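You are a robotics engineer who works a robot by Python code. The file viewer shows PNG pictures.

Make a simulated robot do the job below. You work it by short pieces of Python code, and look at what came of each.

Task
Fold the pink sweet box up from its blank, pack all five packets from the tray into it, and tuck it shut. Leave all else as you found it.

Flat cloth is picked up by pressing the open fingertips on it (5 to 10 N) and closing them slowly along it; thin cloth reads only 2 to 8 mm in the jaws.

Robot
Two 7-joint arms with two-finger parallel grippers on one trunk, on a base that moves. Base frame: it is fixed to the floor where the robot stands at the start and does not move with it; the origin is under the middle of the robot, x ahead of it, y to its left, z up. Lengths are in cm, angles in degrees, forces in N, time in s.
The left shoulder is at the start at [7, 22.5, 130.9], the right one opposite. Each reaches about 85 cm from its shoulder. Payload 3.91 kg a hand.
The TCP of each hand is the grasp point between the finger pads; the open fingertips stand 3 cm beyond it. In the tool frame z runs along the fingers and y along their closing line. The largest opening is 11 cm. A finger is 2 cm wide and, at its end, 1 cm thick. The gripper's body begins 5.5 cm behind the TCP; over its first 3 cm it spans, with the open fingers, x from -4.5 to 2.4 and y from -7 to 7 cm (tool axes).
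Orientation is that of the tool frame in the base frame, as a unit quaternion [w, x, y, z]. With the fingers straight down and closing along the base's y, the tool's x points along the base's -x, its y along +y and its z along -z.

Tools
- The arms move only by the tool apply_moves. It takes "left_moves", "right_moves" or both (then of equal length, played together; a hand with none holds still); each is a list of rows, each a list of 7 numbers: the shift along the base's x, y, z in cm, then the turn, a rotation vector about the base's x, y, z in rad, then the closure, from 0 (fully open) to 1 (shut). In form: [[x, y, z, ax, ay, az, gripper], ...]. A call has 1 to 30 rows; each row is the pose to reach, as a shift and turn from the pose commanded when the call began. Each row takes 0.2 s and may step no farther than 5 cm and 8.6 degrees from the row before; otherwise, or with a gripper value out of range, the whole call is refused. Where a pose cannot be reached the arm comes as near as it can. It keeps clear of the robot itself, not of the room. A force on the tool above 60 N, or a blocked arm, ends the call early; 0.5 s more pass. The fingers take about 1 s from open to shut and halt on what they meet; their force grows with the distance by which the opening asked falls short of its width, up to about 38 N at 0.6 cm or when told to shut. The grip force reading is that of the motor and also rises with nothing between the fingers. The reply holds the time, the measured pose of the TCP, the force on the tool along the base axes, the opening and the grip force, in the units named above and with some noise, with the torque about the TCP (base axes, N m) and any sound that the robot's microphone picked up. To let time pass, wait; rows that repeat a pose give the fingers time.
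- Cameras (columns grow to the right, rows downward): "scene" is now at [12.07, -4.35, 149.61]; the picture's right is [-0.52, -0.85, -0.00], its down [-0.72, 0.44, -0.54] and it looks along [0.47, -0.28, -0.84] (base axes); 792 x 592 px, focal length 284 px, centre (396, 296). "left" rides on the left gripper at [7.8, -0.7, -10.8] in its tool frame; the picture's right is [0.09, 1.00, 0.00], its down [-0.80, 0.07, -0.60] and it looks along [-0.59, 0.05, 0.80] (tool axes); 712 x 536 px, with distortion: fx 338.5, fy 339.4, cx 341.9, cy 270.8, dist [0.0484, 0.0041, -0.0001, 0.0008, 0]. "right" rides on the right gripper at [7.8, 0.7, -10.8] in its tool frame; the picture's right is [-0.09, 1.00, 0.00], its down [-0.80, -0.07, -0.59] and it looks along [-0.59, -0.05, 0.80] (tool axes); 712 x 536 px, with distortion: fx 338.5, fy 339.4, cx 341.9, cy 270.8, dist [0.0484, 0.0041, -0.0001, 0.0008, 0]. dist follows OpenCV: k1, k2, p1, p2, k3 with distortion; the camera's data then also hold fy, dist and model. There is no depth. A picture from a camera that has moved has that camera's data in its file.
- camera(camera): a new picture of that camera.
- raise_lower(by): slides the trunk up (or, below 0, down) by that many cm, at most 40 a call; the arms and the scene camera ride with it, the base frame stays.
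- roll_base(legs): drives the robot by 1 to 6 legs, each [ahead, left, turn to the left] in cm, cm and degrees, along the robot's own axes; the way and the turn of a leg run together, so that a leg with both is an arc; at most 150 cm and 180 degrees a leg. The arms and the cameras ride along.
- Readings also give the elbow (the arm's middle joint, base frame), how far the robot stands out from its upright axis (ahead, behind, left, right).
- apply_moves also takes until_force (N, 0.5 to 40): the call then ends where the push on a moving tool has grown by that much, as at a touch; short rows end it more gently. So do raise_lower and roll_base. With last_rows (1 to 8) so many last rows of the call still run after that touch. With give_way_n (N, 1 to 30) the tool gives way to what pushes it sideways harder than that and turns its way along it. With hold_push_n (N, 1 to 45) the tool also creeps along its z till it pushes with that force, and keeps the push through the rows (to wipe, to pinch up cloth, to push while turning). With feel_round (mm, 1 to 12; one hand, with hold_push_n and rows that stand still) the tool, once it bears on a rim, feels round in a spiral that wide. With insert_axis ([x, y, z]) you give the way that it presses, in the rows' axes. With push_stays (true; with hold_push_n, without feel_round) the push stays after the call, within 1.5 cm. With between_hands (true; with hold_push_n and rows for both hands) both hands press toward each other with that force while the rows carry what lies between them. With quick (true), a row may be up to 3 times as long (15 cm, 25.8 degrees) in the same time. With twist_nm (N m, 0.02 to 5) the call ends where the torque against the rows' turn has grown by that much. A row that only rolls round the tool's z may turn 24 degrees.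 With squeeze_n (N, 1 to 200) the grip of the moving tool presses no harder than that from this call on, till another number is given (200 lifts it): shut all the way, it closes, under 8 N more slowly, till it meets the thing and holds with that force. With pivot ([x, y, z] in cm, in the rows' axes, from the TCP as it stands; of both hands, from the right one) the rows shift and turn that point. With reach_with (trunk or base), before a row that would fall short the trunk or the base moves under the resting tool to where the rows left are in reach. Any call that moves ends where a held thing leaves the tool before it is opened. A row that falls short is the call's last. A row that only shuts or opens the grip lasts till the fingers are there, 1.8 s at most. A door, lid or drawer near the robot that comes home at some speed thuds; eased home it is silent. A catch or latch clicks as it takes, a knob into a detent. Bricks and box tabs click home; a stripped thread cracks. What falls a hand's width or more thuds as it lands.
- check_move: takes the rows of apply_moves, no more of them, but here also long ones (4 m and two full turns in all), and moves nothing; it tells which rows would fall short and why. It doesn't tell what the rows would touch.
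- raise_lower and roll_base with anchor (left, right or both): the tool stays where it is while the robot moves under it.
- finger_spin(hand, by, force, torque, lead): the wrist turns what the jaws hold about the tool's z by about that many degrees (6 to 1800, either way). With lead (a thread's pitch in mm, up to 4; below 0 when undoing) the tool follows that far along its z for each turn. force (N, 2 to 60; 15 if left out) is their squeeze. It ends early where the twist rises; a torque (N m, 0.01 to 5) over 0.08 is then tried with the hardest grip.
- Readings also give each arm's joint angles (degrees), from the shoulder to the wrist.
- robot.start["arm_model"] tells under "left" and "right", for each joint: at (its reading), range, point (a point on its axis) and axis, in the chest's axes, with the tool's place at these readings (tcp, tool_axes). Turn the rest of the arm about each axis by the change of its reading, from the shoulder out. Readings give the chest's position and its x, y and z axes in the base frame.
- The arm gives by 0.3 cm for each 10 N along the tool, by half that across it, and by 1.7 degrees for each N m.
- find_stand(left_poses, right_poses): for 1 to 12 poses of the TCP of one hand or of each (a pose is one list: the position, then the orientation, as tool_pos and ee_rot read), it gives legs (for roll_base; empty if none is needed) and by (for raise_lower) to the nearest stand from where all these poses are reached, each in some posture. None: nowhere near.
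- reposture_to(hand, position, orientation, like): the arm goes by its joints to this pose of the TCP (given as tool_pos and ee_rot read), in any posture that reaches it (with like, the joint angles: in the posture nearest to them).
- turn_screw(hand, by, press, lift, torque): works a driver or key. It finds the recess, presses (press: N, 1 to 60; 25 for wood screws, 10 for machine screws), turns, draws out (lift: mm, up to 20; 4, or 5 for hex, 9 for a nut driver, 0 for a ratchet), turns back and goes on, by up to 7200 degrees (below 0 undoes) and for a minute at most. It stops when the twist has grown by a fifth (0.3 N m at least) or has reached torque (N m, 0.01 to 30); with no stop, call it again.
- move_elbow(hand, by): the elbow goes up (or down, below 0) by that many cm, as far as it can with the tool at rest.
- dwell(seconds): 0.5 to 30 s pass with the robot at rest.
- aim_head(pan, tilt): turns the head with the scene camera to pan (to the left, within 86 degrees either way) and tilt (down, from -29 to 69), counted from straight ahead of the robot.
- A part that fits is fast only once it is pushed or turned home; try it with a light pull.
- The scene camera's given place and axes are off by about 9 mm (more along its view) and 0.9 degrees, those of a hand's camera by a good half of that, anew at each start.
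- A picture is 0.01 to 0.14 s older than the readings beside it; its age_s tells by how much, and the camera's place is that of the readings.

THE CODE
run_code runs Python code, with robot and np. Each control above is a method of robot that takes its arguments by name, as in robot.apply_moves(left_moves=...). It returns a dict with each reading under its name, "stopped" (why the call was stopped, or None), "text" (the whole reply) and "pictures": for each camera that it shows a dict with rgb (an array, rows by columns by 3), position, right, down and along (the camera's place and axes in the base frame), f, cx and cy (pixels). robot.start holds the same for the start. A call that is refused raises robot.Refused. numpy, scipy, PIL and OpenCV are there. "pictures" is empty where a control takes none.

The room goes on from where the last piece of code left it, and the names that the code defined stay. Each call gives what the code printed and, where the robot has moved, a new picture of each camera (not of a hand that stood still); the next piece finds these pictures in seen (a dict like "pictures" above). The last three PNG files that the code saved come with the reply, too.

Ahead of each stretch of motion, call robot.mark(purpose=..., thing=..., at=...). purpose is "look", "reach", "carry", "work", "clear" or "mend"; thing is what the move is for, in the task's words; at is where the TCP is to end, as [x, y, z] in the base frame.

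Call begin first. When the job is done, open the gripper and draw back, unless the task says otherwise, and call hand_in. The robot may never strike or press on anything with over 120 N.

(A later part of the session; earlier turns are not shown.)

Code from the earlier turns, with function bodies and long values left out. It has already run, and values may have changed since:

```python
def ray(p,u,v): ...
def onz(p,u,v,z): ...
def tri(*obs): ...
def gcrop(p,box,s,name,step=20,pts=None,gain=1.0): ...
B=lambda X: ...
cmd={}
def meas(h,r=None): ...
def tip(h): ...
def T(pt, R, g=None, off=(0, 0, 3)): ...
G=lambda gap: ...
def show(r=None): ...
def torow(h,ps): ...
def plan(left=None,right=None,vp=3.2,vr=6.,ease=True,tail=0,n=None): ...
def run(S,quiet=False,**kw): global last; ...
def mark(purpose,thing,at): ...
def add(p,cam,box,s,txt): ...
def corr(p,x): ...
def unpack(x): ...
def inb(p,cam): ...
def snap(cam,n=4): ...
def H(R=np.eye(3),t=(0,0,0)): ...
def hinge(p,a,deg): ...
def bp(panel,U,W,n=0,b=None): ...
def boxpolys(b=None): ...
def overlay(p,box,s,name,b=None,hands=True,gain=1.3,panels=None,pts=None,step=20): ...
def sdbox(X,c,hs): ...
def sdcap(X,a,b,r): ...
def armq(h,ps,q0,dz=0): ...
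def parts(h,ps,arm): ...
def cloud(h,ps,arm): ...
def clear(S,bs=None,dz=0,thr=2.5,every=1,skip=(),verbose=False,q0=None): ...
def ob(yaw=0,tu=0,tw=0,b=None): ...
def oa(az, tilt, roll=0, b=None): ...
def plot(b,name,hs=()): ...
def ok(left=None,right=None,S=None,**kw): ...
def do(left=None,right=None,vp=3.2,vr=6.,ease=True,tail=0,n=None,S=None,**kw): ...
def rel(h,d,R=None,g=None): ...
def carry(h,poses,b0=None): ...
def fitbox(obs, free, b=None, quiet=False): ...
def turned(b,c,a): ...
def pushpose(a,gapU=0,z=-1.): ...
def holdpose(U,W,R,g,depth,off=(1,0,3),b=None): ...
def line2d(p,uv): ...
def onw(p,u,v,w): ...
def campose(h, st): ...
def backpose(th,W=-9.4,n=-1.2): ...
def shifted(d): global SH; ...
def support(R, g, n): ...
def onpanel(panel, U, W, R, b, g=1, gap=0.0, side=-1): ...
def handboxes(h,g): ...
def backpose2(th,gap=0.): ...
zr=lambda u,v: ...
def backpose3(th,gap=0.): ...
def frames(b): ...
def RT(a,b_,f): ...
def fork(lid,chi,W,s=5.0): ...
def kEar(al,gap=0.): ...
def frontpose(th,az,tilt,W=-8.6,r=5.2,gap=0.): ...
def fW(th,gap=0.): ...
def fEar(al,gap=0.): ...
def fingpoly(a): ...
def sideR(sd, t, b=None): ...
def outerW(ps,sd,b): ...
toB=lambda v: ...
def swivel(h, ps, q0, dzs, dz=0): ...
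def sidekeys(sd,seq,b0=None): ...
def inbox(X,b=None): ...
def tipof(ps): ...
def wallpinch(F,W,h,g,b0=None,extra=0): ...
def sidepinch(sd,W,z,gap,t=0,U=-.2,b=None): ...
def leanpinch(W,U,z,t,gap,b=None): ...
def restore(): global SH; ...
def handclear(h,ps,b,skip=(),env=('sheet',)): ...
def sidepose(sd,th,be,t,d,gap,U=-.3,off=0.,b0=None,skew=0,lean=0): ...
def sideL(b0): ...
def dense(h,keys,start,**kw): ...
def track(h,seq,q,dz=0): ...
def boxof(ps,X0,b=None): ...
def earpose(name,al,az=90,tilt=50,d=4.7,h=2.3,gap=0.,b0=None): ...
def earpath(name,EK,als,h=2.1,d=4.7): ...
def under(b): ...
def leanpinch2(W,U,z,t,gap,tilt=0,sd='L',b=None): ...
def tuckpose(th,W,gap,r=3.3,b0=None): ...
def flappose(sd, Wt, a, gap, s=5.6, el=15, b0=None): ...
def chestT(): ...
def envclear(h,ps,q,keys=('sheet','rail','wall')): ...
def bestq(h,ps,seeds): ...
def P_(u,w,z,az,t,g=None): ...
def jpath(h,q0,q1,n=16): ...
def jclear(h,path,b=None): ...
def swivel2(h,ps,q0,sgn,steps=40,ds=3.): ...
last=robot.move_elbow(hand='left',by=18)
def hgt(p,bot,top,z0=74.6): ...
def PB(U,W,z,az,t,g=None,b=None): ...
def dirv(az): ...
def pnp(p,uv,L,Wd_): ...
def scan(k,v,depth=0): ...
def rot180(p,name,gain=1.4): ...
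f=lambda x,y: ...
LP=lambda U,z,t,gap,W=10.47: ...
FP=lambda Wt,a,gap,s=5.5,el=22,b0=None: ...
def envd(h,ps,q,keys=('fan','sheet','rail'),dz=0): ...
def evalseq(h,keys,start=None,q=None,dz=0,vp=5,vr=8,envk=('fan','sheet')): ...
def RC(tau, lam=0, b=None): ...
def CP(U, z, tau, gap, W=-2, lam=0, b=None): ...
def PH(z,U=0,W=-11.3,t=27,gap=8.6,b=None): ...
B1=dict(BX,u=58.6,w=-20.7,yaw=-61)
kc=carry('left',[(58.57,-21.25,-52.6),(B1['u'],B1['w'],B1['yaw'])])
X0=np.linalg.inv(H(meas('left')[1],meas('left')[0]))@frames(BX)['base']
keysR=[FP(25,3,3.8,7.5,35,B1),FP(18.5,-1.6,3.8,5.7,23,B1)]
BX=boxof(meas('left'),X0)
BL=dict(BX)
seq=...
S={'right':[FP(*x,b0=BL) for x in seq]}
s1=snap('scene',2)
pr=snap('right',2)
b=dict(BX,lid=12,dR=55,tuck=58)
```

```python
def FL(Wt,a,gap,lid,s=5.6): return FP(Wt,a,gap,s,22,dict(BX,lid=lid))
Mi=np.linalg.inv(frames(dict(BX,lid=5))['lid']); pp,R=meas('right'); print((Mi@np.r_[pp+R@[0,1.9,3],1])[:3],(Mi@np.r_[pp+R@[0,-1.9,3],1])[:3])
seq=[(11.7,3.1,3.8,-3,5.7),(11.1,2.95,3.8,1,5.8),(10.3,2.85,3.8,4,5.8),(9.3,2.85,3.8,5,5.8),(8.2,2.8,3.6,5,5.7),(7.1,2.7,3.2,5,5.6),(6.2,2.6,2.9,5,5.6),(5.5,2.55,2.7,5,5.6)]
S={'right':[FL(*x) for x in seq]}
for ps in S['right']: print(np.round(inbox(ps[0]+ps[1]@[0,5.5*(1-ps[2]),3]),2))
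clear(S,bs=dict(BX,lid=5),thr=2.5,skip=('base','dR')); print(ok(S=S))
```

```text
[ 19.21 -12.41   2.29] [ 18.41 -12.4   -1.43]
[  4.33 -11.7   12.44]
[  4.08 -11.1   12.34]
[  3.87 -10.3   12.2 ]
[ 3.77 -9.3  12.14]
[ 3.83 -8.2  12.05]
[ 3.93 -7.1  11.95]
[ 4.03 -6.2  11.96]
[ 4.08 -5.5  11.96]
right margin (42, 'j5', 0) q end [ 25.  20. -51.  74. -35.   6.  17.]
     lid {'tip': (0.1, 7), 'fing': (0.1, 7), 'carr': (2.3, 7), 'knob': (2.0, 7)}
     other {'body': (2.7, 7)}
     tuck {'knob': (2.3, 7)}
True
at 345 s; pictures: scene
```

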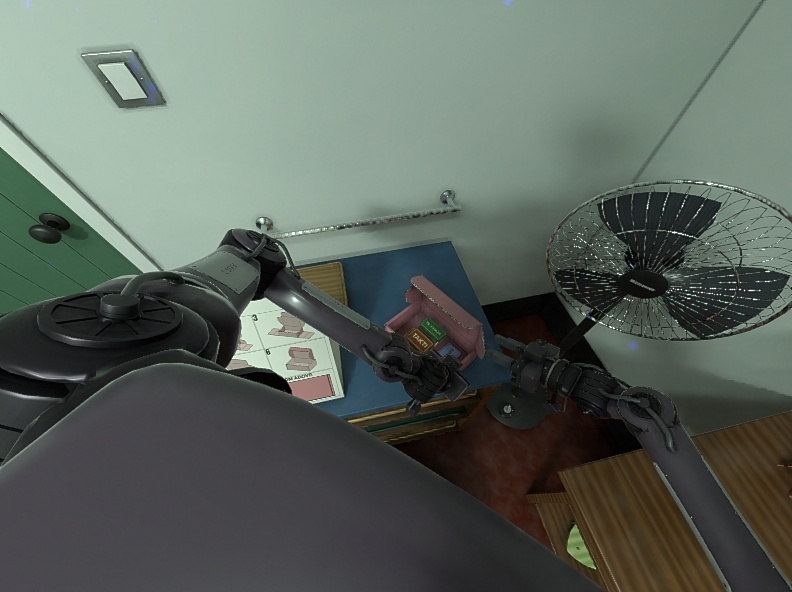

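```python
run(S,until_force=12)
s1=snap('scene',2); pr=snap('right',2)
b=dict(BX,lid=5,dR=153,tuck=53)
overlay(s1,(400,255,545,385),6,'s.png',b=b,hands=False,panels=['lid','dR','dL','tuck'])
overlay(pr,(150,0,662,380),2,'a.png',b=b,hands=False,step=40,panels=['lid','dR','oR','tuck','K'],gain=1.8)
```

```text
t 348.8 stopped: None
  left tip [ 48.7  -24.78  77.62] z [ 0.28 -0.51 -0.82] F [0.16 1.29 8.8 ] M [-0.33 -0.27  0.08] gap 0.88 25.0 q [  48   43 -107  105    0  -52   91] elb [ 60.  12. 115.]
  right tip [ 55.93 -28.05  86.57] z [ 0.82  0.44 -0.37] F [-1.85 -0.82 -0.7 ] M [ 0.02  0.06 -0.02] gap 2.57 0.4 q [ 25  20 -51  76 -35   5  17] elb [  5. -37. 105.]
  > right joints allow a turn about the tool's z of: [190.0, -250.0]
  > stops so far: 1
at 349 s; pictures: scene, right, s.png, a.png
```

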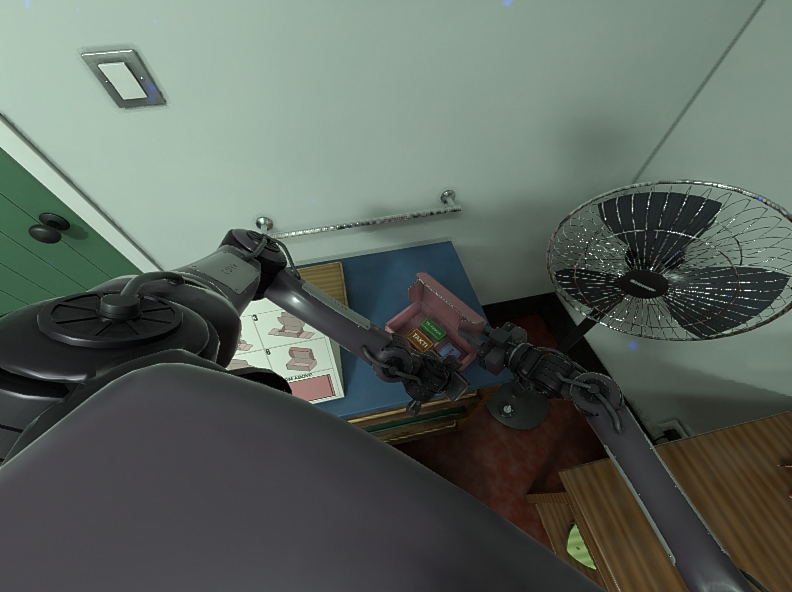

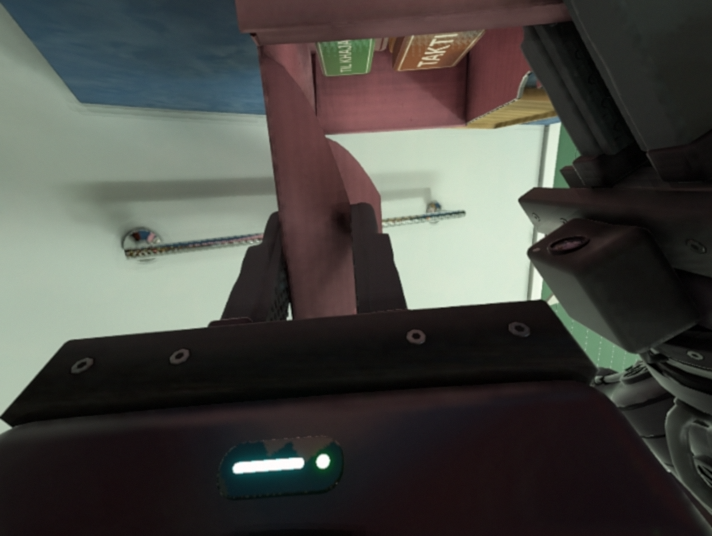

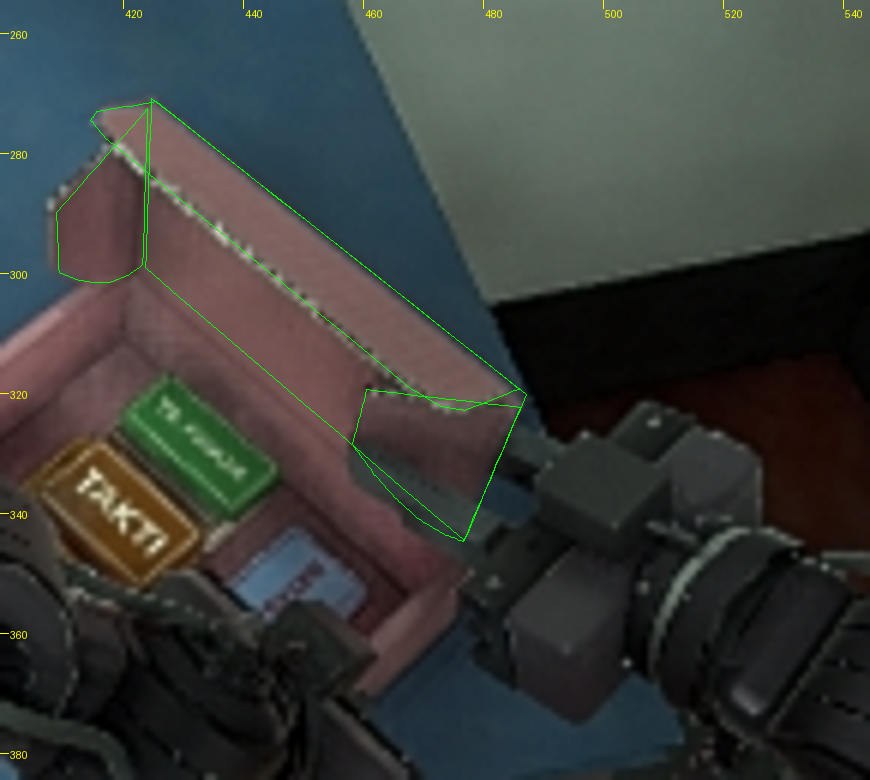

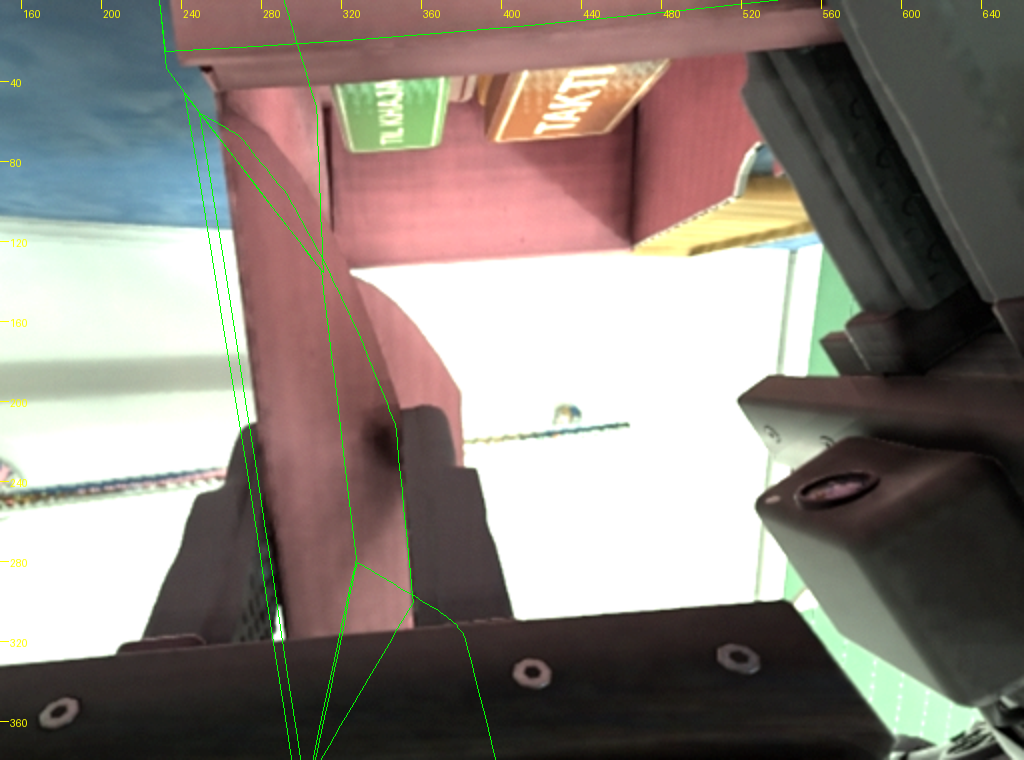

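```python
hold=FL(5.4,2.2,2.2,5,5.6)
S={'right':[hold]*8}
run(S,quiet=True); print(last['right_finger_gap'],B(last['right_contact_force']))
seq=[(6.2,2.6,2.9,5,5.6),(7.6,2.9,3.4,5,5.6),(9.3,3.0,3.8,5,5.6),(11.2,3.0,3.8,5,5.6),(13.2,3.0,3.8,5,5.6),(15,3.0,3.8,5,5.6)]
mark('clear','pink sweet box (right dust flap)',FL(*seq[-1])[0])
do(S={'right':[FL(*x) for x in seq]})
s1=snap('scene',3); pr=snap('right',3)
b=dict(BX,lid=5,dR=90,dL=90,tuck=53)
overlay(s1,(400,255,545,385),6,'s.png',b=b,hands=False,panels=['lid','dR','dL','tuck'])
overlay(pr,(200,0,712,380),2,'a.png',b=b,hands=False,step=40,panels=['lid','dR','oR','tuck','K'],gain=1.8)
```

```text
2.14 [-0.74 -0.31  1.1 ]
t 352.2 stopped: None
  left tip [ 48.69 -24.78  77.62] z [ 0.28 -0.51 -0.82] F [ 0.31  0.4  10.4 ] M [0.26 0.08 0.09] gap 0.88 24.6 q [  48   43 -107  105    0  -52   90] elb [ 60.  12. 115.]
  right tip [ 48.04 -32.85  86.55] z [ 0.82  0.44 -0.37] F [-0.11 -0.34  0.  ] M [ 0.01 -0.02 -0.01] gap 3.76 0.0 q [ 19  34 -47  85 -36  12  18] elb [ -2. -39. 107.]
  > right joints allow a turn about the tool's z of: [190.0, -240.0]
  > stops so far: 1
at 352 s; pictures: scene, right, s.png, a.png
```

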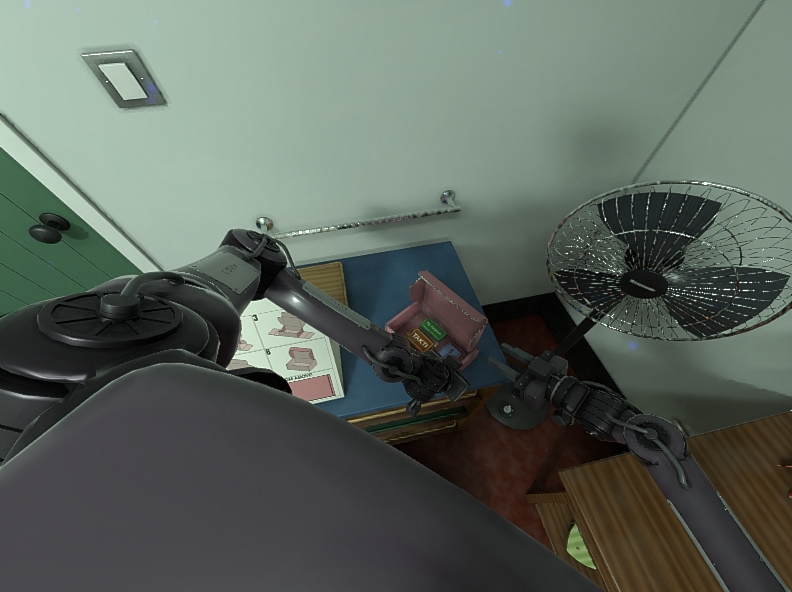

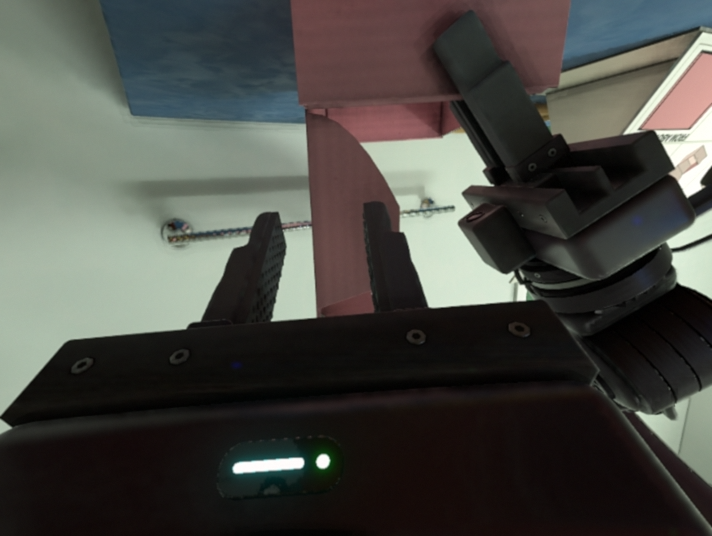

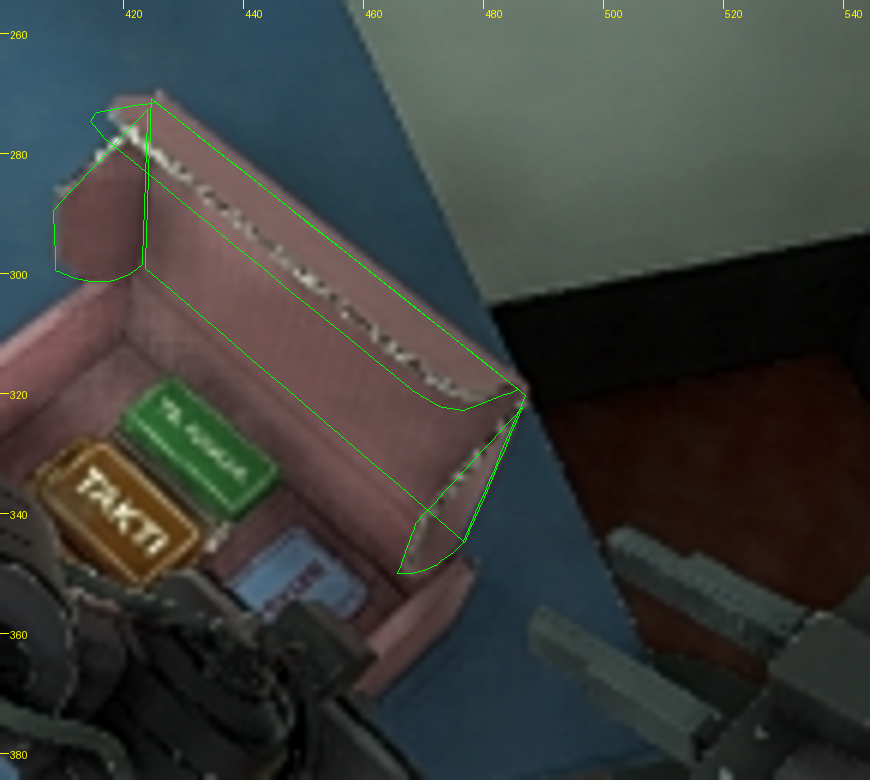

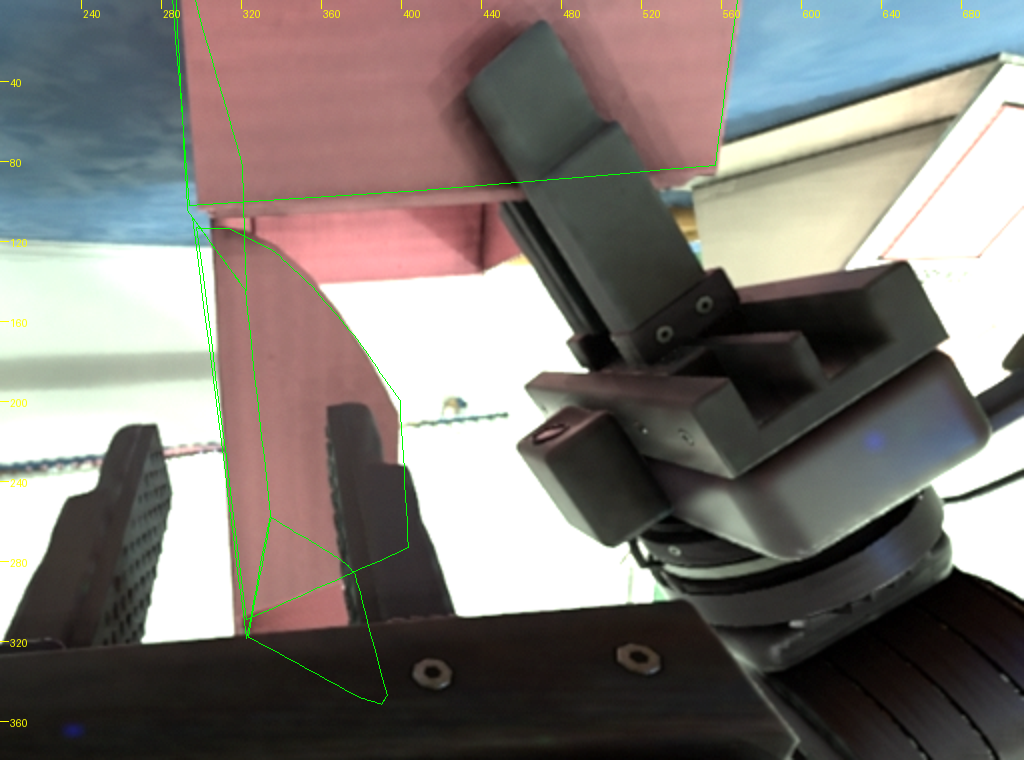

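```python
BX.update(lid=2,dR=90,dL=90,tuck=52,K=89.5)
GC=5.2; TAU=16; LAM=10; WC=-2
def fr(th,ph,rc=3.9,b=None):
    # place (U,z in the box) of the front finger's inner tip edge for lid angle th and tuck angle ph
    t=np.radians(th); a=np.radians(th+ph); Q=np.array([6.55-13*np.sin(t),6.5+13*np.cos(t)]); d=np.array([-np.sin(a),np.cos(a)]); n=np.array([np.cos(a),np.sin(a)])
    sig=a-np.pi/2; lift=.14+max(0,.75*np.sin(np.radians(TAU)-sig))+np.sin(np.radians(LAM))*max(0,np.cos(sig-np.radians(TAU)))*.8
    return Q+d*rc+n*lift
path=[(2,52),(12,62),(22,70),(33,80),(43,92),(51,103),(57,109),(63,109)]
for x in path: print(x,fr(*x).round(2))
C0=lambda U,z,tau=None,b=None: CP(U,z,TAU if tau is None else tau,GC,WC,LAM,b)
f0=fr(2,52)
op=(cmd['left'][0],cmd['left'][1],G(3.0))
keysL=[LP(-3.2,6.4,35,3.0,-10.47),LP(-5.6,10.2,34,3.0,-10.1),T(bp('base',-7.5,-6.5,17.5),oa(-28,27),G(4.5)),T(bp('base',-3,-3,24.3),RT(oa(-28,27),RC(TAU,LAM),.65),G(GC)),C0(f0[0]+.3,f0[1]+1.6)]
SL=dense('left',keysL,op,vp=3.2,vr=6.5); print(len(SL))
keysR=[PH(10.5,2.2,-14.8,50,7.5),PH(8.4,.3,-12,31,8.6),PH(7.3,0,-11.25,27,8.6)]
k0=8; SR=[tuple(cmd['right'])]*k0+dense('right',keysR,cmd['right'],n=len(SL)-k0)
S={'left':SL,'right':SR}; q=clear(S,thr=2.5,skip=('base','bench'))
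print(len(SR))
```

```text
(2, 52) [ 3.42 22.45]
(12, 62) [ 0.28 20.92]
(22, 70) [-2.23 18.87]
(33, 80) [-4.23 16.13]
(43, 92) [-5.26 13.43]
(51, 103) [-5.47 11.28]
(57, 109) [-5.5   9.85]
(63, 109) [-5.77  8.57]
20
left margin (12, 'j4', 9) q end [ 82.  49. -86. 103. -70.  -8.  36.]
     oR {'tip': (0.9, 0), 'fing': (0.9, 0)}
     sR {'tip': (1.0, 0), 'fing': (1.0, 0)}
     tuck {'tip': (0.7, 18)}
right margin (26, 'j5', 19) q end [ 34.  18. -60.  84. -58. -35.  43.]
     dR {'knob': (1.3, 19), 'tip': (0.6, 19)}
     oR {'tip': (0.9, 19)}
     sR {'tip': (0.8, 19)}
20
at 352 s; pictures: none, as the robot has not moved
```

```python
sv={h:list(cmd[h]) for h in cmd}
for tau,lam in ((16,10),(20,10),(20,15),(24,10)):
    st=CP(f0[0]+.3,f0[1]+2.4,tau,GC,WC,lam)
    kl=keysL[:3]+[T(bp('base',-3,-3,25),RT(oa(-28,27),RC(tau,lam),.65),G(GC)),st]
    q,e,mm,D=evalseq('left',kl,op,vp=3.2,vr=6.5)
    out=[]
    for U,z in [fr(*x) for x in path]+[(-5.7,7.6),(-7.7,7.2),(-7.9,5.1)]:
        q,m,j,o=envd('left',CP(U,z,tau,GC,WC,lam),q); out.append((int(m),int(j)))
    print((tau,lam),mm,D,out,q.round(),armq('left',CP(U,z,tau,GC,WC,lam),q)[2][3].round())
cmd['right']=list(PH(6.0,0,-11.0))
Sx={'left':[CP(U,z,18,GC,WC,12) for U,z in [fr(*x) for x in path]+[(-5.7,7.6),(-7.7,7.2),(-7.9,5.1)]]}
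clear(Sx,thr=3,skip=('base','bench','lid','tuck','dR','dL','K'),q0={'left':q,'right':np.array([34,18,-60,84,-58,-35,43.])})
cmd.update(sv)
```

```text
(16, 10) (12, np.int64(4)) {'fan': 22.7, 'sheet': 10.3} [(16, 5), (18, 5), (21, 5), (25, 5), (29, 4), (32, 4), (33, 4), (35, 4), (36, 4), (33, 4), (36, 4)] [  59.   58. -100.  108.  -38.  -24.   19.] [ 62.  17. 121.]
(20, 10) (11, np.int64(4)) {'fan': 22.8, 'sheet': 10.3} [(19, 5), (22, 5), (25, 5), (26, 4), (27, 4), (29, 4), (31, 4), (32, 4), (33, 4), (31, 4), (33, 4)] [  57.   60. -100.  110.  -32.  -26.   15.] [ 62.  19. 121.]
(20, 15) (11, np.int64(4)) {'fan': 22.9, 'sheet': 10.3} [(23, 5), (25, 5), (28, 4), (27, 4), (28, 4), (30, 4), (32, 4), (33, 4), (35, 4), (32, 4), (35, 4)] [ 56.  62. -99. 108. -30. -19.  12.] [ 61.  20. 122.]
(24, 10) (11, np.int64(4)) {'fan': 23.0, 'sheet': 10.3} [(24, 5), (26, 5), (24, 4), (23, 4), (24, 4), (26, 4), (28, 4), (30, 4), (31, 4), (28, 4), (31, 4)] [  55.   63. -101.  112.  -24.  -28.   10.] [ 61.  20. 122.]
left margin (19, 'j5', 0) q end [ 56.  60. -97. 108. -35. -22.  15.]
     F {'tip': (0.7, 8)}
at 352 s; pictures: none, as the robot has not moved
```

```python
TAU=18; LAM=12; GC=5.1
f0=fr(2,52)
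keysL=[LP(-3.2,6.4,35,3.0,-10.47),LP(-5.6,10.2,34,3.0,-10.1),T(bp('base',-7.2,-6.5,17.8),oa(-28,26),G(4.5)),T(bp('base',-3,-3,25),RT(oa(-28,26),RC(TAU,LAM),.65),G(GC)),C0(f0[0]+.2,f0[1]+2.2)]
SL=dense('left',keysL,op,vp=3.2,vr=6.5)
k0=8; SR=[tuple(cmd['right'])]*k0+dense('right',keysR,cmd['right'],n=len(SL)-k0)
S={'left':SL,'right':SR}; q=clear(S,thr=2.5,skip=('base','bench')); assert len(SL)==len(SR)
mark('clear','pink sweet box (right wall)',keysL[1][0])
run({'left':[op]},quiet=True); print(last['left_finger_gap'])
mark('reach','pink sweet box (tuck flap of the lid)',keysL[-1][0])
do(S=S)
s1=snap('scene',3); pr=snap('right',3); pl=snap('left',3)
overlay(pl,(0,0,712,400),1.6,'b.png',hands=False,step=40,panels=['lid','dL','F','tuck','K','iR','iL'],gain=1.6)
overlay(pr,(0,0,712,400),1.6,'a.png',hands=False,step=40,panels=['lid','dR','oR','sR','tuck','F'],gain=1.6)
```

```text
left margin (12, 'j4', 9) q end [ 80.  52. -84. 105. -68.  -8.  34.]
     oR {'tip': (0.9, 0), 'fing': (0.9, 0)}
     sR {'tip': (1.0, 0), 'fing': (1.0, 0)}
right margin (26, 'j5', 19) q end [ 34.  18. -60.  84. -58. -35.  43.]
     dR {'knob': (1.3, 19), 'tip': (0.6, 19)}
     oR {'tip': (0.9, 19)}
     sR {'tip': (0.8, 19)}
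3.01
t 358.9 stopped: None
  left tip [ 59.13 -26.85 100.03] z [-0.04 -0.36 -0.93] F [0.24 0.27 0.6 ] M [0.04 0.   0.02] gap 5.06 0.1 q [ 80  53 -84 107 -68  -7  35] elb [ 64.  12. 128.]
  right tip [ 48.41 -26.11  81.54] z [ 0.4   0.22 -0.89] F [-0.03  0.1   0.2 ] M [-0.01  0.03  0.05] gap 8.53 0.1 q [ 33  19 -60  85 -56 -36  42] elb [  7. -38. 108.]
  > left joints allow a turn about the tool's z of: [210.0, -140.0]
  > right joints allow a turn about the tool's z of: [160.0, -270.0]
  > stops so far: 1
at 359 s; pictures: scene, right, left, b.png, a.png
```

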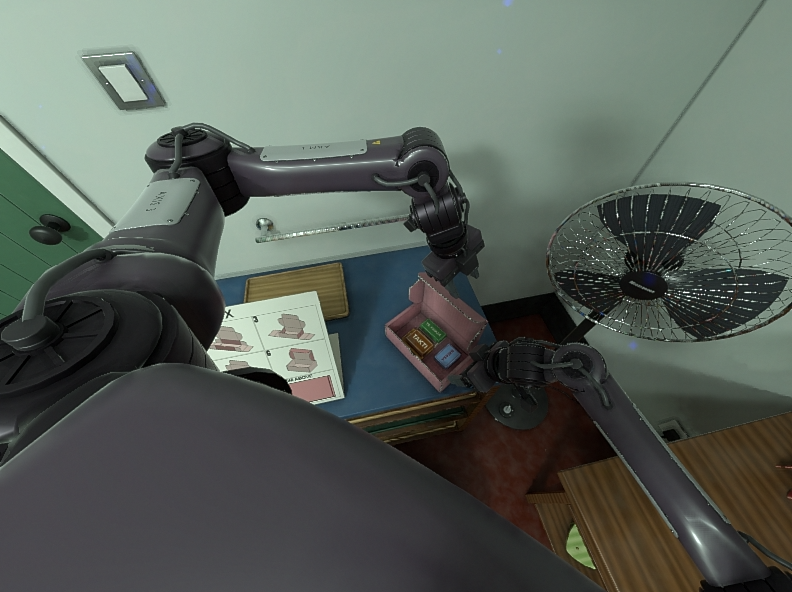

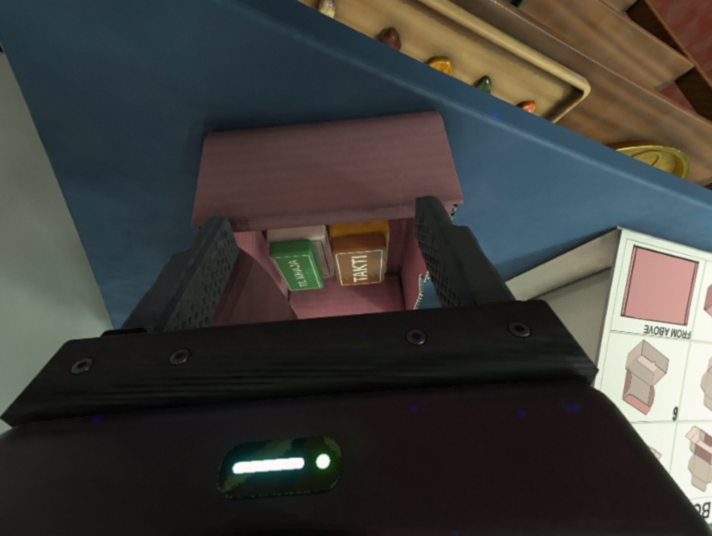

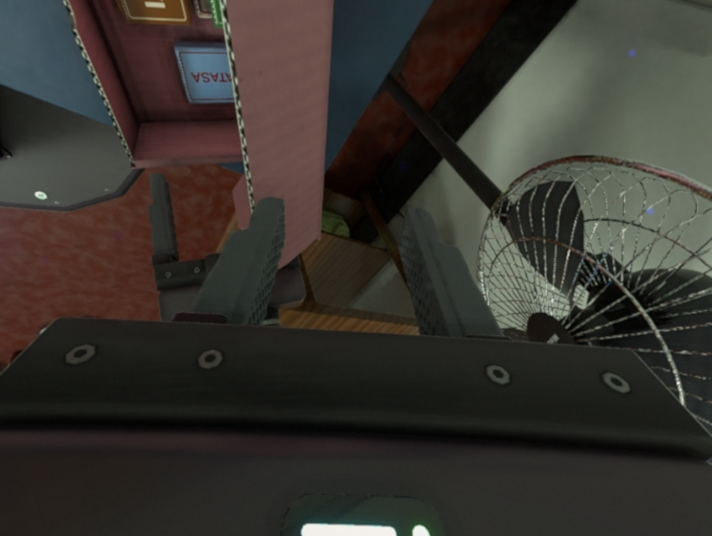

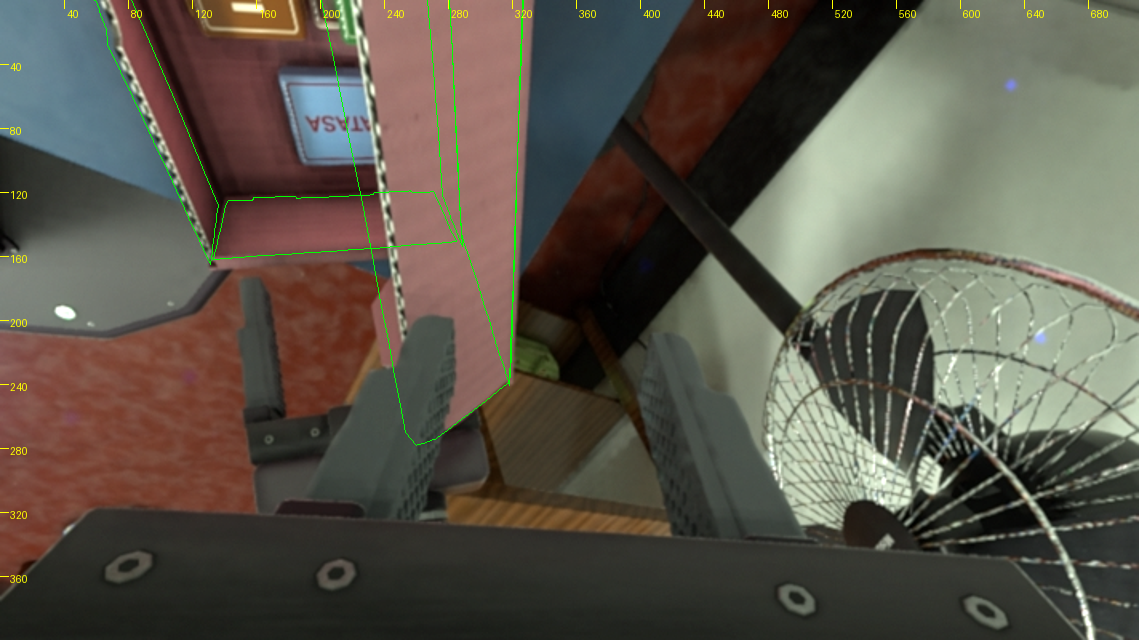

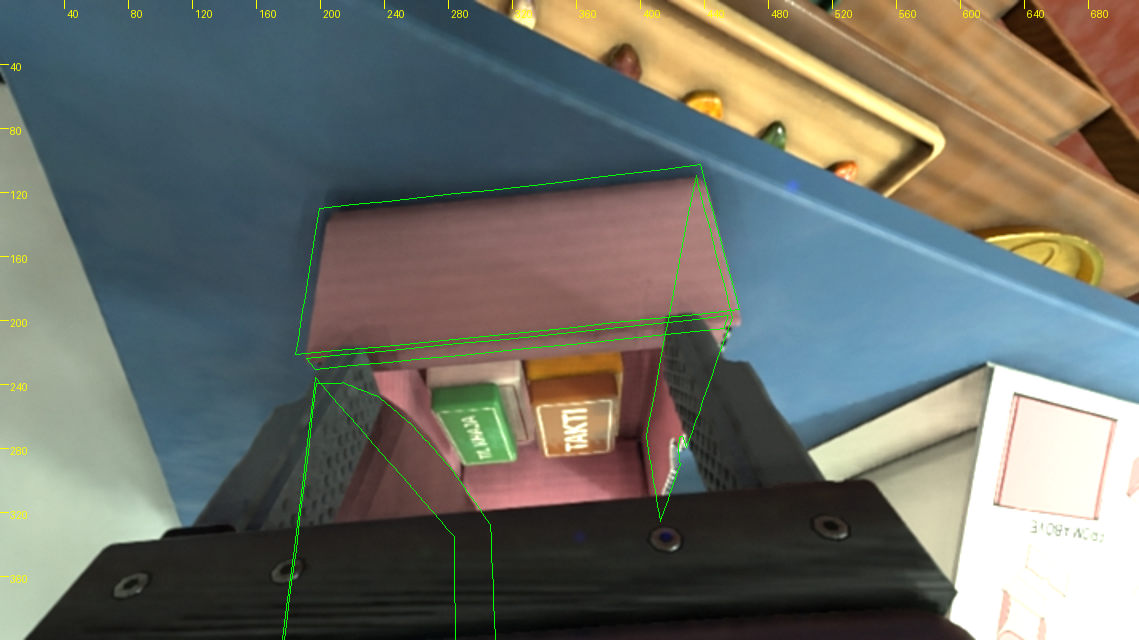

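```python
gcrop(pr,(180,100,480,260),3.6,'a.png',step=10,gain=2.0)
gcrop(pl,(50,0,350,290),3.4,'b.png',step=10,gain=1.7)
gcrop(s1,(375,255,505,400),6.5,'s.png',step=10,gain=1.3)
print(inbox(pr['position']),inbox(pl['position']),inbox(s1['position']),inbox(tip('right')),inbox(tip('left')))
```

```text
[ -1.5  -24.37  16.66] [ 1.72  7.31 36.31] [-29.02 -21.11  74.18] [ -0.1  -11.21   7.16] [ 5.82 -2.25 25.65]
at 359 s; pictures: a.png, b.png, s.png
```

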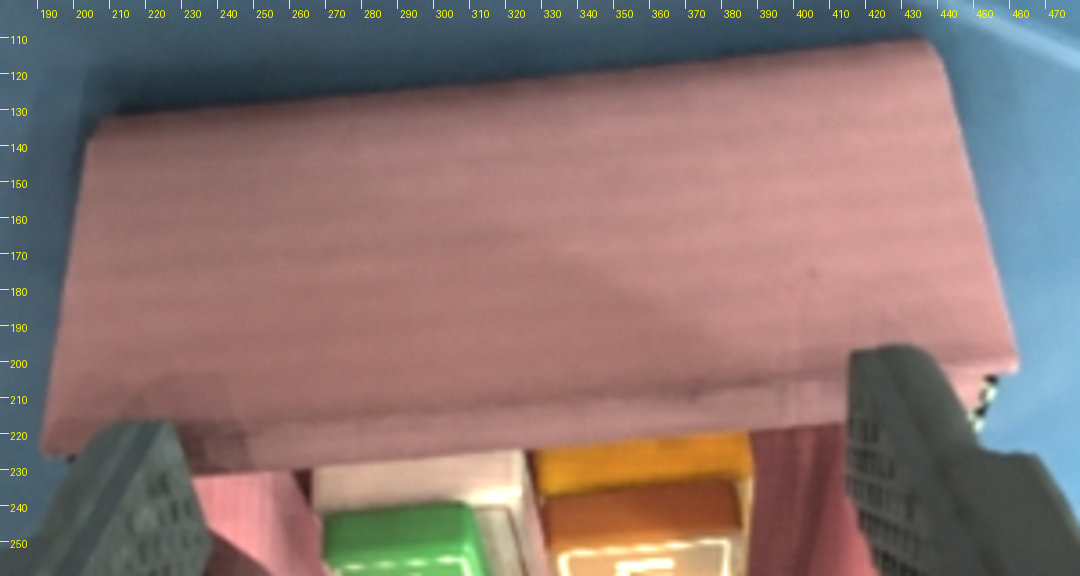

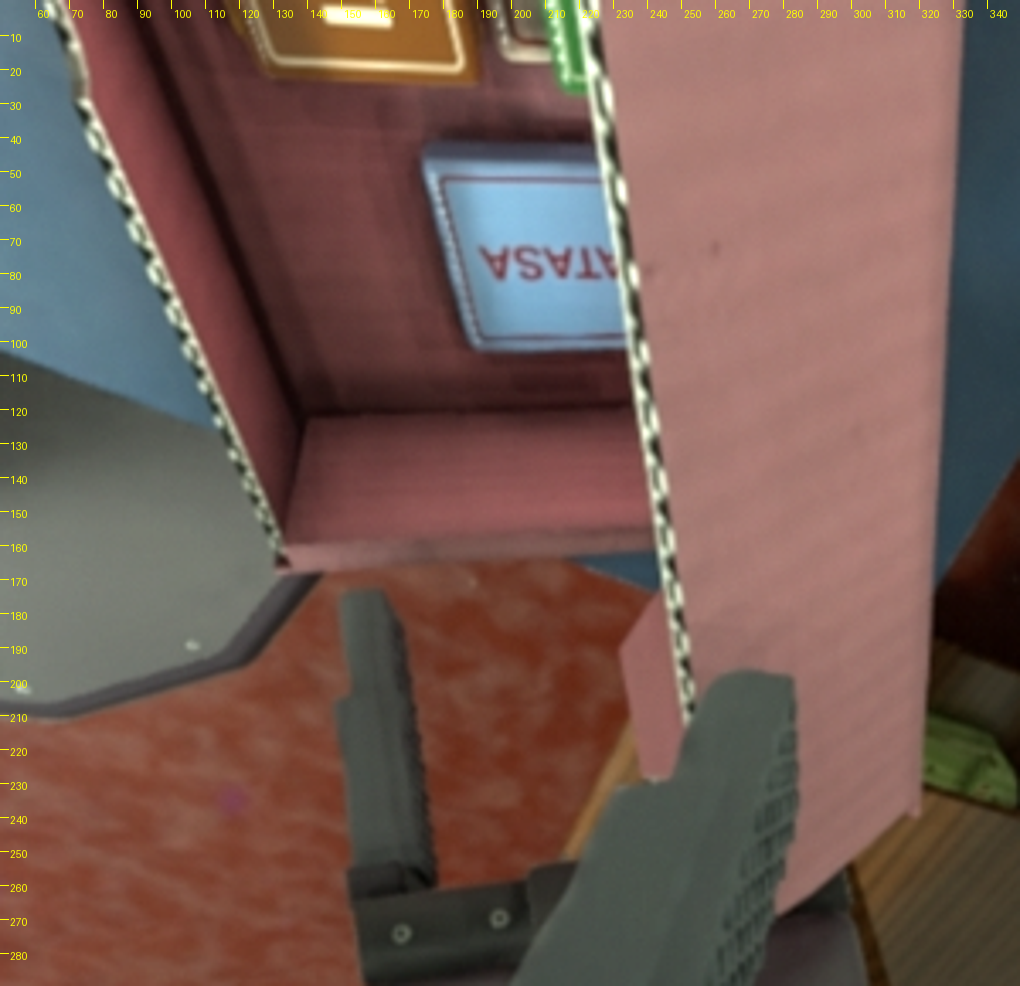

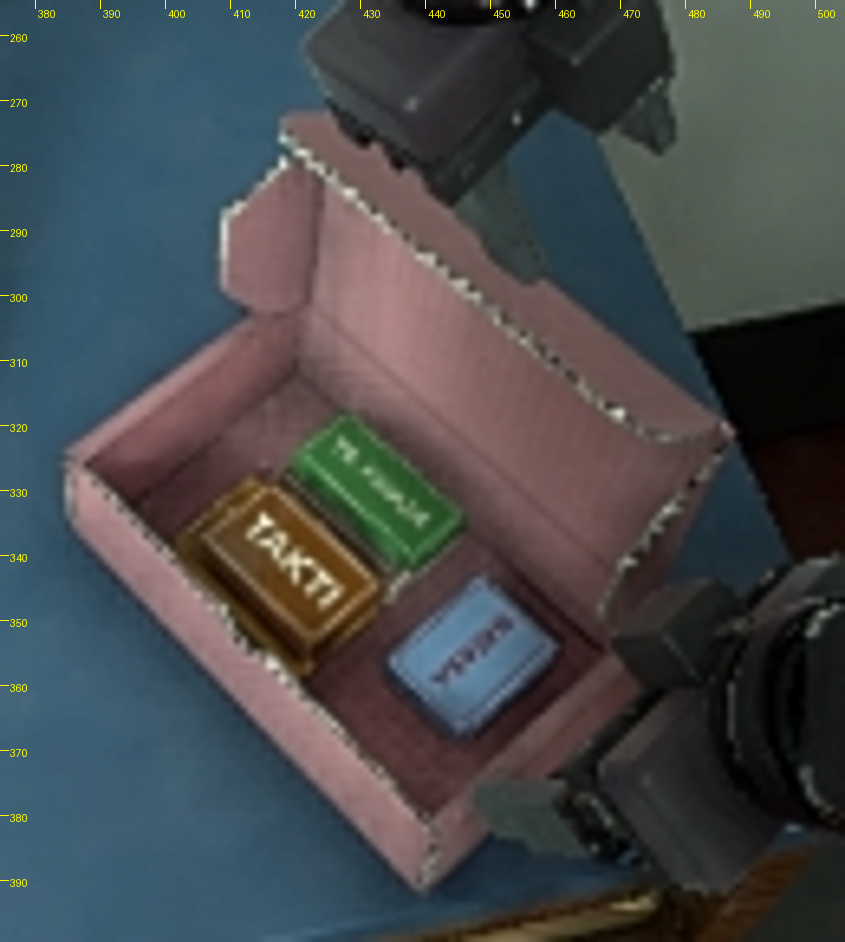

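```python
for z in (6.4,6.6,6.8):
    print(z,'R outer',inbox(onz(pr,330,209.5,74.38+z)),'R inner',inbox(onz(pr,330,224,74.38+z)),'L inner',inbox(onz(pl,185,156.7,74.38+z)),'L outer',inbox(onz(pl,185,165.2,74.38+z)))
X,e=tri((pr,462,201),(pl,131,168.5)); print('corner',inbox(X),e)
print('rear corner R',inbox(onz(pr,190,224,74.38+6.6)),'front R',inbox(onz(pr,462,200,74.38+6.6)))
print('bottom R',inbox(onz(pr,320,121.3,74.13)))
for z in (6.3,6.5,6.7): print('front wall top L',z,[inbox(onz(pl,u,v,74.38+z))[:2] for u,v in((75.5,32),(101,91),(132,164))])
print('floor/front',[inbox(onz(pl,u,v,74.41))[:2] for u,v in((94,17),(139,120))])
# ridge and tuck tip
def plane_hit(p,u,v,Wv):
    o,d=ray(p,u,v); o2=inbox(o); d2=inbox(o+d)-o2; return o2+d2*(Wv-o2[1])/d2[1]
X,e=tri((pl,319.5,239),(s1,487,320.3)); print('ridge R corner',inbox(X),e, plane_hit(pl,319.5,239,-9.6))
for u,v in ((224,10),(236,100),(251,200)):
    o,d=ray(pl,u,v); o2=inbox(o); d2=inbox(o+d)-o2; print('tuck tip',[(o2+d2*(z-o2[2])/d2[2]).round(2) for z in(22.2,22.6,23)])
for u,v in ((333,10),(327,100),(321,220)):
    o,d=ray(pl,u,v); o2=inbox(o); d2=inbox(o+d)-o2; print('ridge',[(o2+d2*(z-o2[2])/d2[2]).round(2) for z in(19.3,19.6)])
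for u,v in ((436,290.5),(459,309)):
    o,d=ray(s1,u,v); o2=inbox(o); d2=inbox(o+d)-o2; print('tuck tip scene',[(o2+d2*(z-o2[2])/d2[2]).round(2) for z in(22.2,22.6,23)])
print('scene front wall',[inbox(onz(s1,u,v,74.38+6.5))[:2] for u,v in((386,325),(440.5,381.5))], 'ridge',inbox(onz(s1,472,309,74.38+19.6)))
```

```text
6.4 R outer [ -0.44 -10.67   6.4 ] R inner [-0.3  -9.42  6.4 ] L inner [ -2.36 -10.16   6.4 ] L outer [ -2.58 -10.98   6.4 ]
6.6 R outer [ -0.46 -10.94   6.6 ] R inner [-0.32 -9.72  6.6 ] L inner [ -2.34 -10.04   6.6 ] L outer [ -2.55 -10.85   6.6 ]
6.8 R outer [ -0.48 -11.21   6.8 ] R inner [ -0.34 -10.01   6.8 ] L inner [-2.31 -9.92  6.8 ] L outer [ -2.52 -10.73   6.8 ]
corner [ -6.77 -10.72   6.75] [0.033097015209101605, 0.033097015209104574]
rear corner R [  6.51 -10.88   6.6 ] front R [ -6.87 -10.59   6.6 ]
bottom R [ -0.13 -10.32  -0.25]
front wall top L 6.3 [array([-6.39, -1.3 ]), array([-6.49, -4.76]), array([ -6.64, -10.57])]
front wall top L 6.5 [array([-6.33, -1.24]), array([-6.43, -4.68]), array([ -6.59, -10.45])]
front wall top L 6.7 [array([-6.28, -1.18]), array([-6.38, -4.6 ]), array([ -6.53, -10.33])]
floor/front [array([-6.43, -2.1 ]), array([-6.19, -9.85])]
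ridge R corner [ 6.49 -9.51 19.55] [0.0009789804146813853, 0.0009789804146716026] [ 6.52 -9.6  19.45]
tuck tip [array([ 2.27,  3.97, 22.2 ]), array([ 2.26,  4.06, 22.6 ]), array([ 2.24,  4.16, 23.  ])]
tuck tip [array([ 2.19,  1.25, 22.2 ]), array([ 2.17,  1.42, 22.6 ]), array([ 2.16,  1.59, 23.  ])]
tuck tip [array([ 2.15, -3.47, 22.2 ]), array([ 2.14, -3.16, 22.6 ]), array([ 2.13, -2.86, 23.  ])]
ridge [array([ 6.77,  3.38, 19.3 ]), array([ 6.68,  3.45, 19.6 ])]
ridge [array([ 6.67, -0.16, 19.3 ]), array([ 6.59, -0.03, 19.6 ])]
ridge [array([ 6.62, -7.98, 19.3 ]), array([ 6.53, -7.71, 19.6 ])]
tuck tip scene [array([ 2.53,  2.57, 22.2 ]), array([ 2.29,  2.39, 22.6 ]), array([ 2.05,  2.2 , 23.  ])]
tuck tip scene [array([ 2.58, -4.25, 22.2 ]), array([ 2.34, -4.38, 22.6 ]), array([ 2.09, -4.51, 23.  ])]
scene front wall [array([-6.49, 10.75]), array([-6.86, -9.92])] ridge [ 6.33 -5.39 19.6 ]
at 359 s; pictures: none, as the robot has not moved
```

```python
c=bp('base',.2,0); BX.update(u=float(c[0]),w=float(c[1]),yaw=-61.5,lid=1.4,tuck=51)
mark('work','pink sweet box (hold it down by its right wall)',PH(6.5,0,-11.2)[0])
S={'right':[PH(6.75,0,-11.2),PH(6.35,0,-11.16),PH(6.0,0,-11.09),PH(5.7,0,-11.03),PH(5.7,0,-11.03),PH(5.7,0,-11.03)]}
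run(S)
Mb=frames(BX)['base'][:3,:3]
def rep():
    for h in cmd:
        pp,R=meas(h); print(h,'tip(box)',inbox(pp+3*R[:,2]),'F(box)',Mb.T@B(last[h+'_contact_force']),'M(box)',Mb.T@B(last[h+'_wrist_torque']))
rep()
pr=snap('right',2); gcrop(pr,(180,100,480,300),3.4,'a.png',step=10,gain=2.0)
```

```text
t 360.2 stopped: None
  left tip [ 59.11 -26.84 100.04] z [-0.04 -0.36 -0.93] F [-0.33  0.43 -0.6 ] M [-0.03  0.    0.03] gap 5.06 0.1 q [ 80  53 -84 107 -68  -7  35] elb [ 64.  12. 128.]
  right tip [ 48.66 -26.14  80.33] z [ 0.41  0.22 -0.89] F [-0.73 -0.72  3.2 ] M [ 0.12 -0.02  0.01] gap 8.51 0.0 q [ 32  18 -60  84 -54 -36  40] elb [  7. -38. 107.]
  > right joints allow a turn about the tool's z of: [160.0, -270.0]
  > stops so far: 1
left tip(box) [ 5.65 -2.16 25.66] F(box) [-0.53 -0.08 -0.6 ] M(box) [-0.02 -0.03  0.03]
right tip(box) [  0.05 -11.01   5.95] F(box) [ 0.28 -0.99  3.2 ] M(box) [0.07 0.1  0.01]
at 360 s; pictures: scene, right, a.png
```

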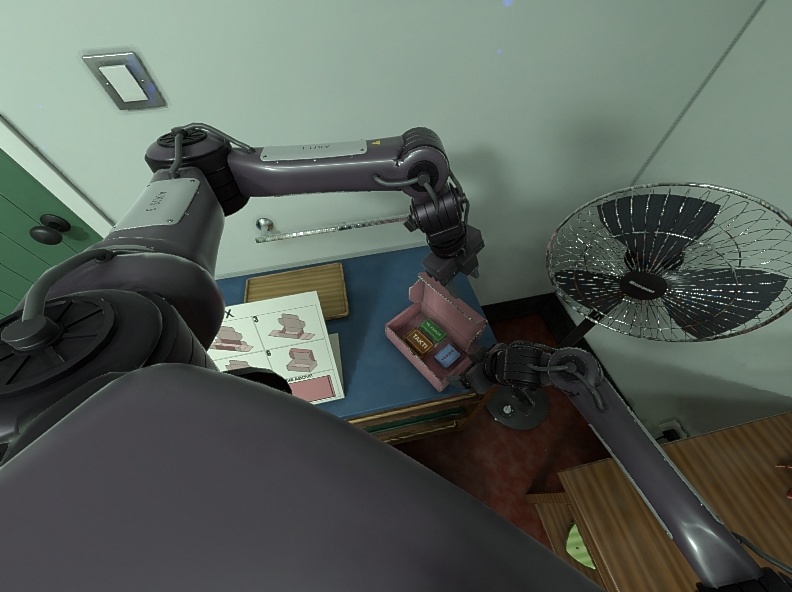

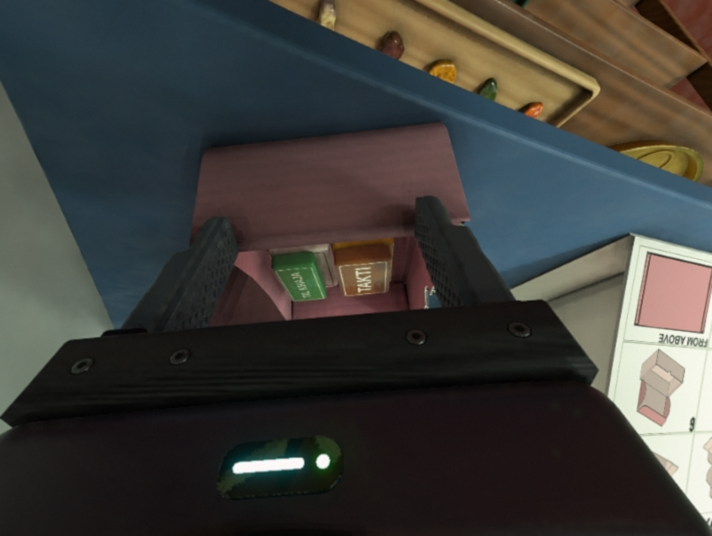

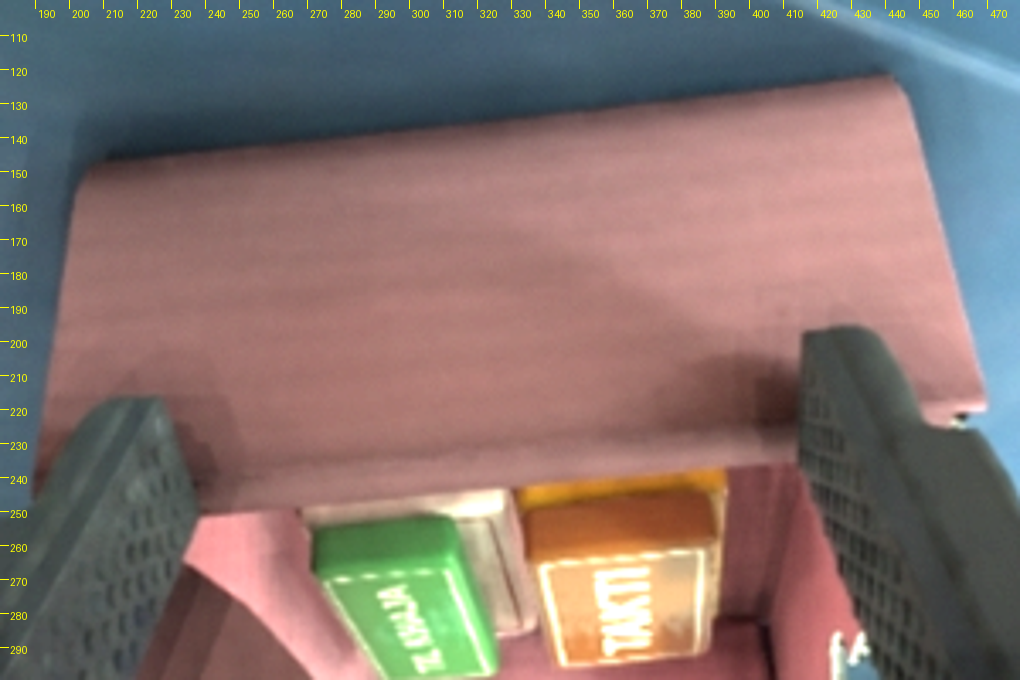

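```python
pl2=snap('left',3)
gcrop(pl2,(90,110,260,240),6,'b.png',step=10,gain=1.7); gcrop(pl,(90,110,260,240),6,'c.png',step=10,gain=1.7)
print('bottom R',inbox(onz(pr,320,135,74.13)), [inbox(onz(pr,330,232,74.38+z)) for z in(6.1,6.3,6.5)])
print(np.array(pl2['position'])-pl['position'])
```

```text
bottom R [ -0.02 -10.55  -0.25] [array([ -0.23, -10.24,   6.1 ]), array([ -0.25, -10.55,   6.3 ]), array([ -0.28, -10.86,   6.5 ])]
[-0.02  0.    0.01]
at 360 s; pictures: b.png, c.png
```

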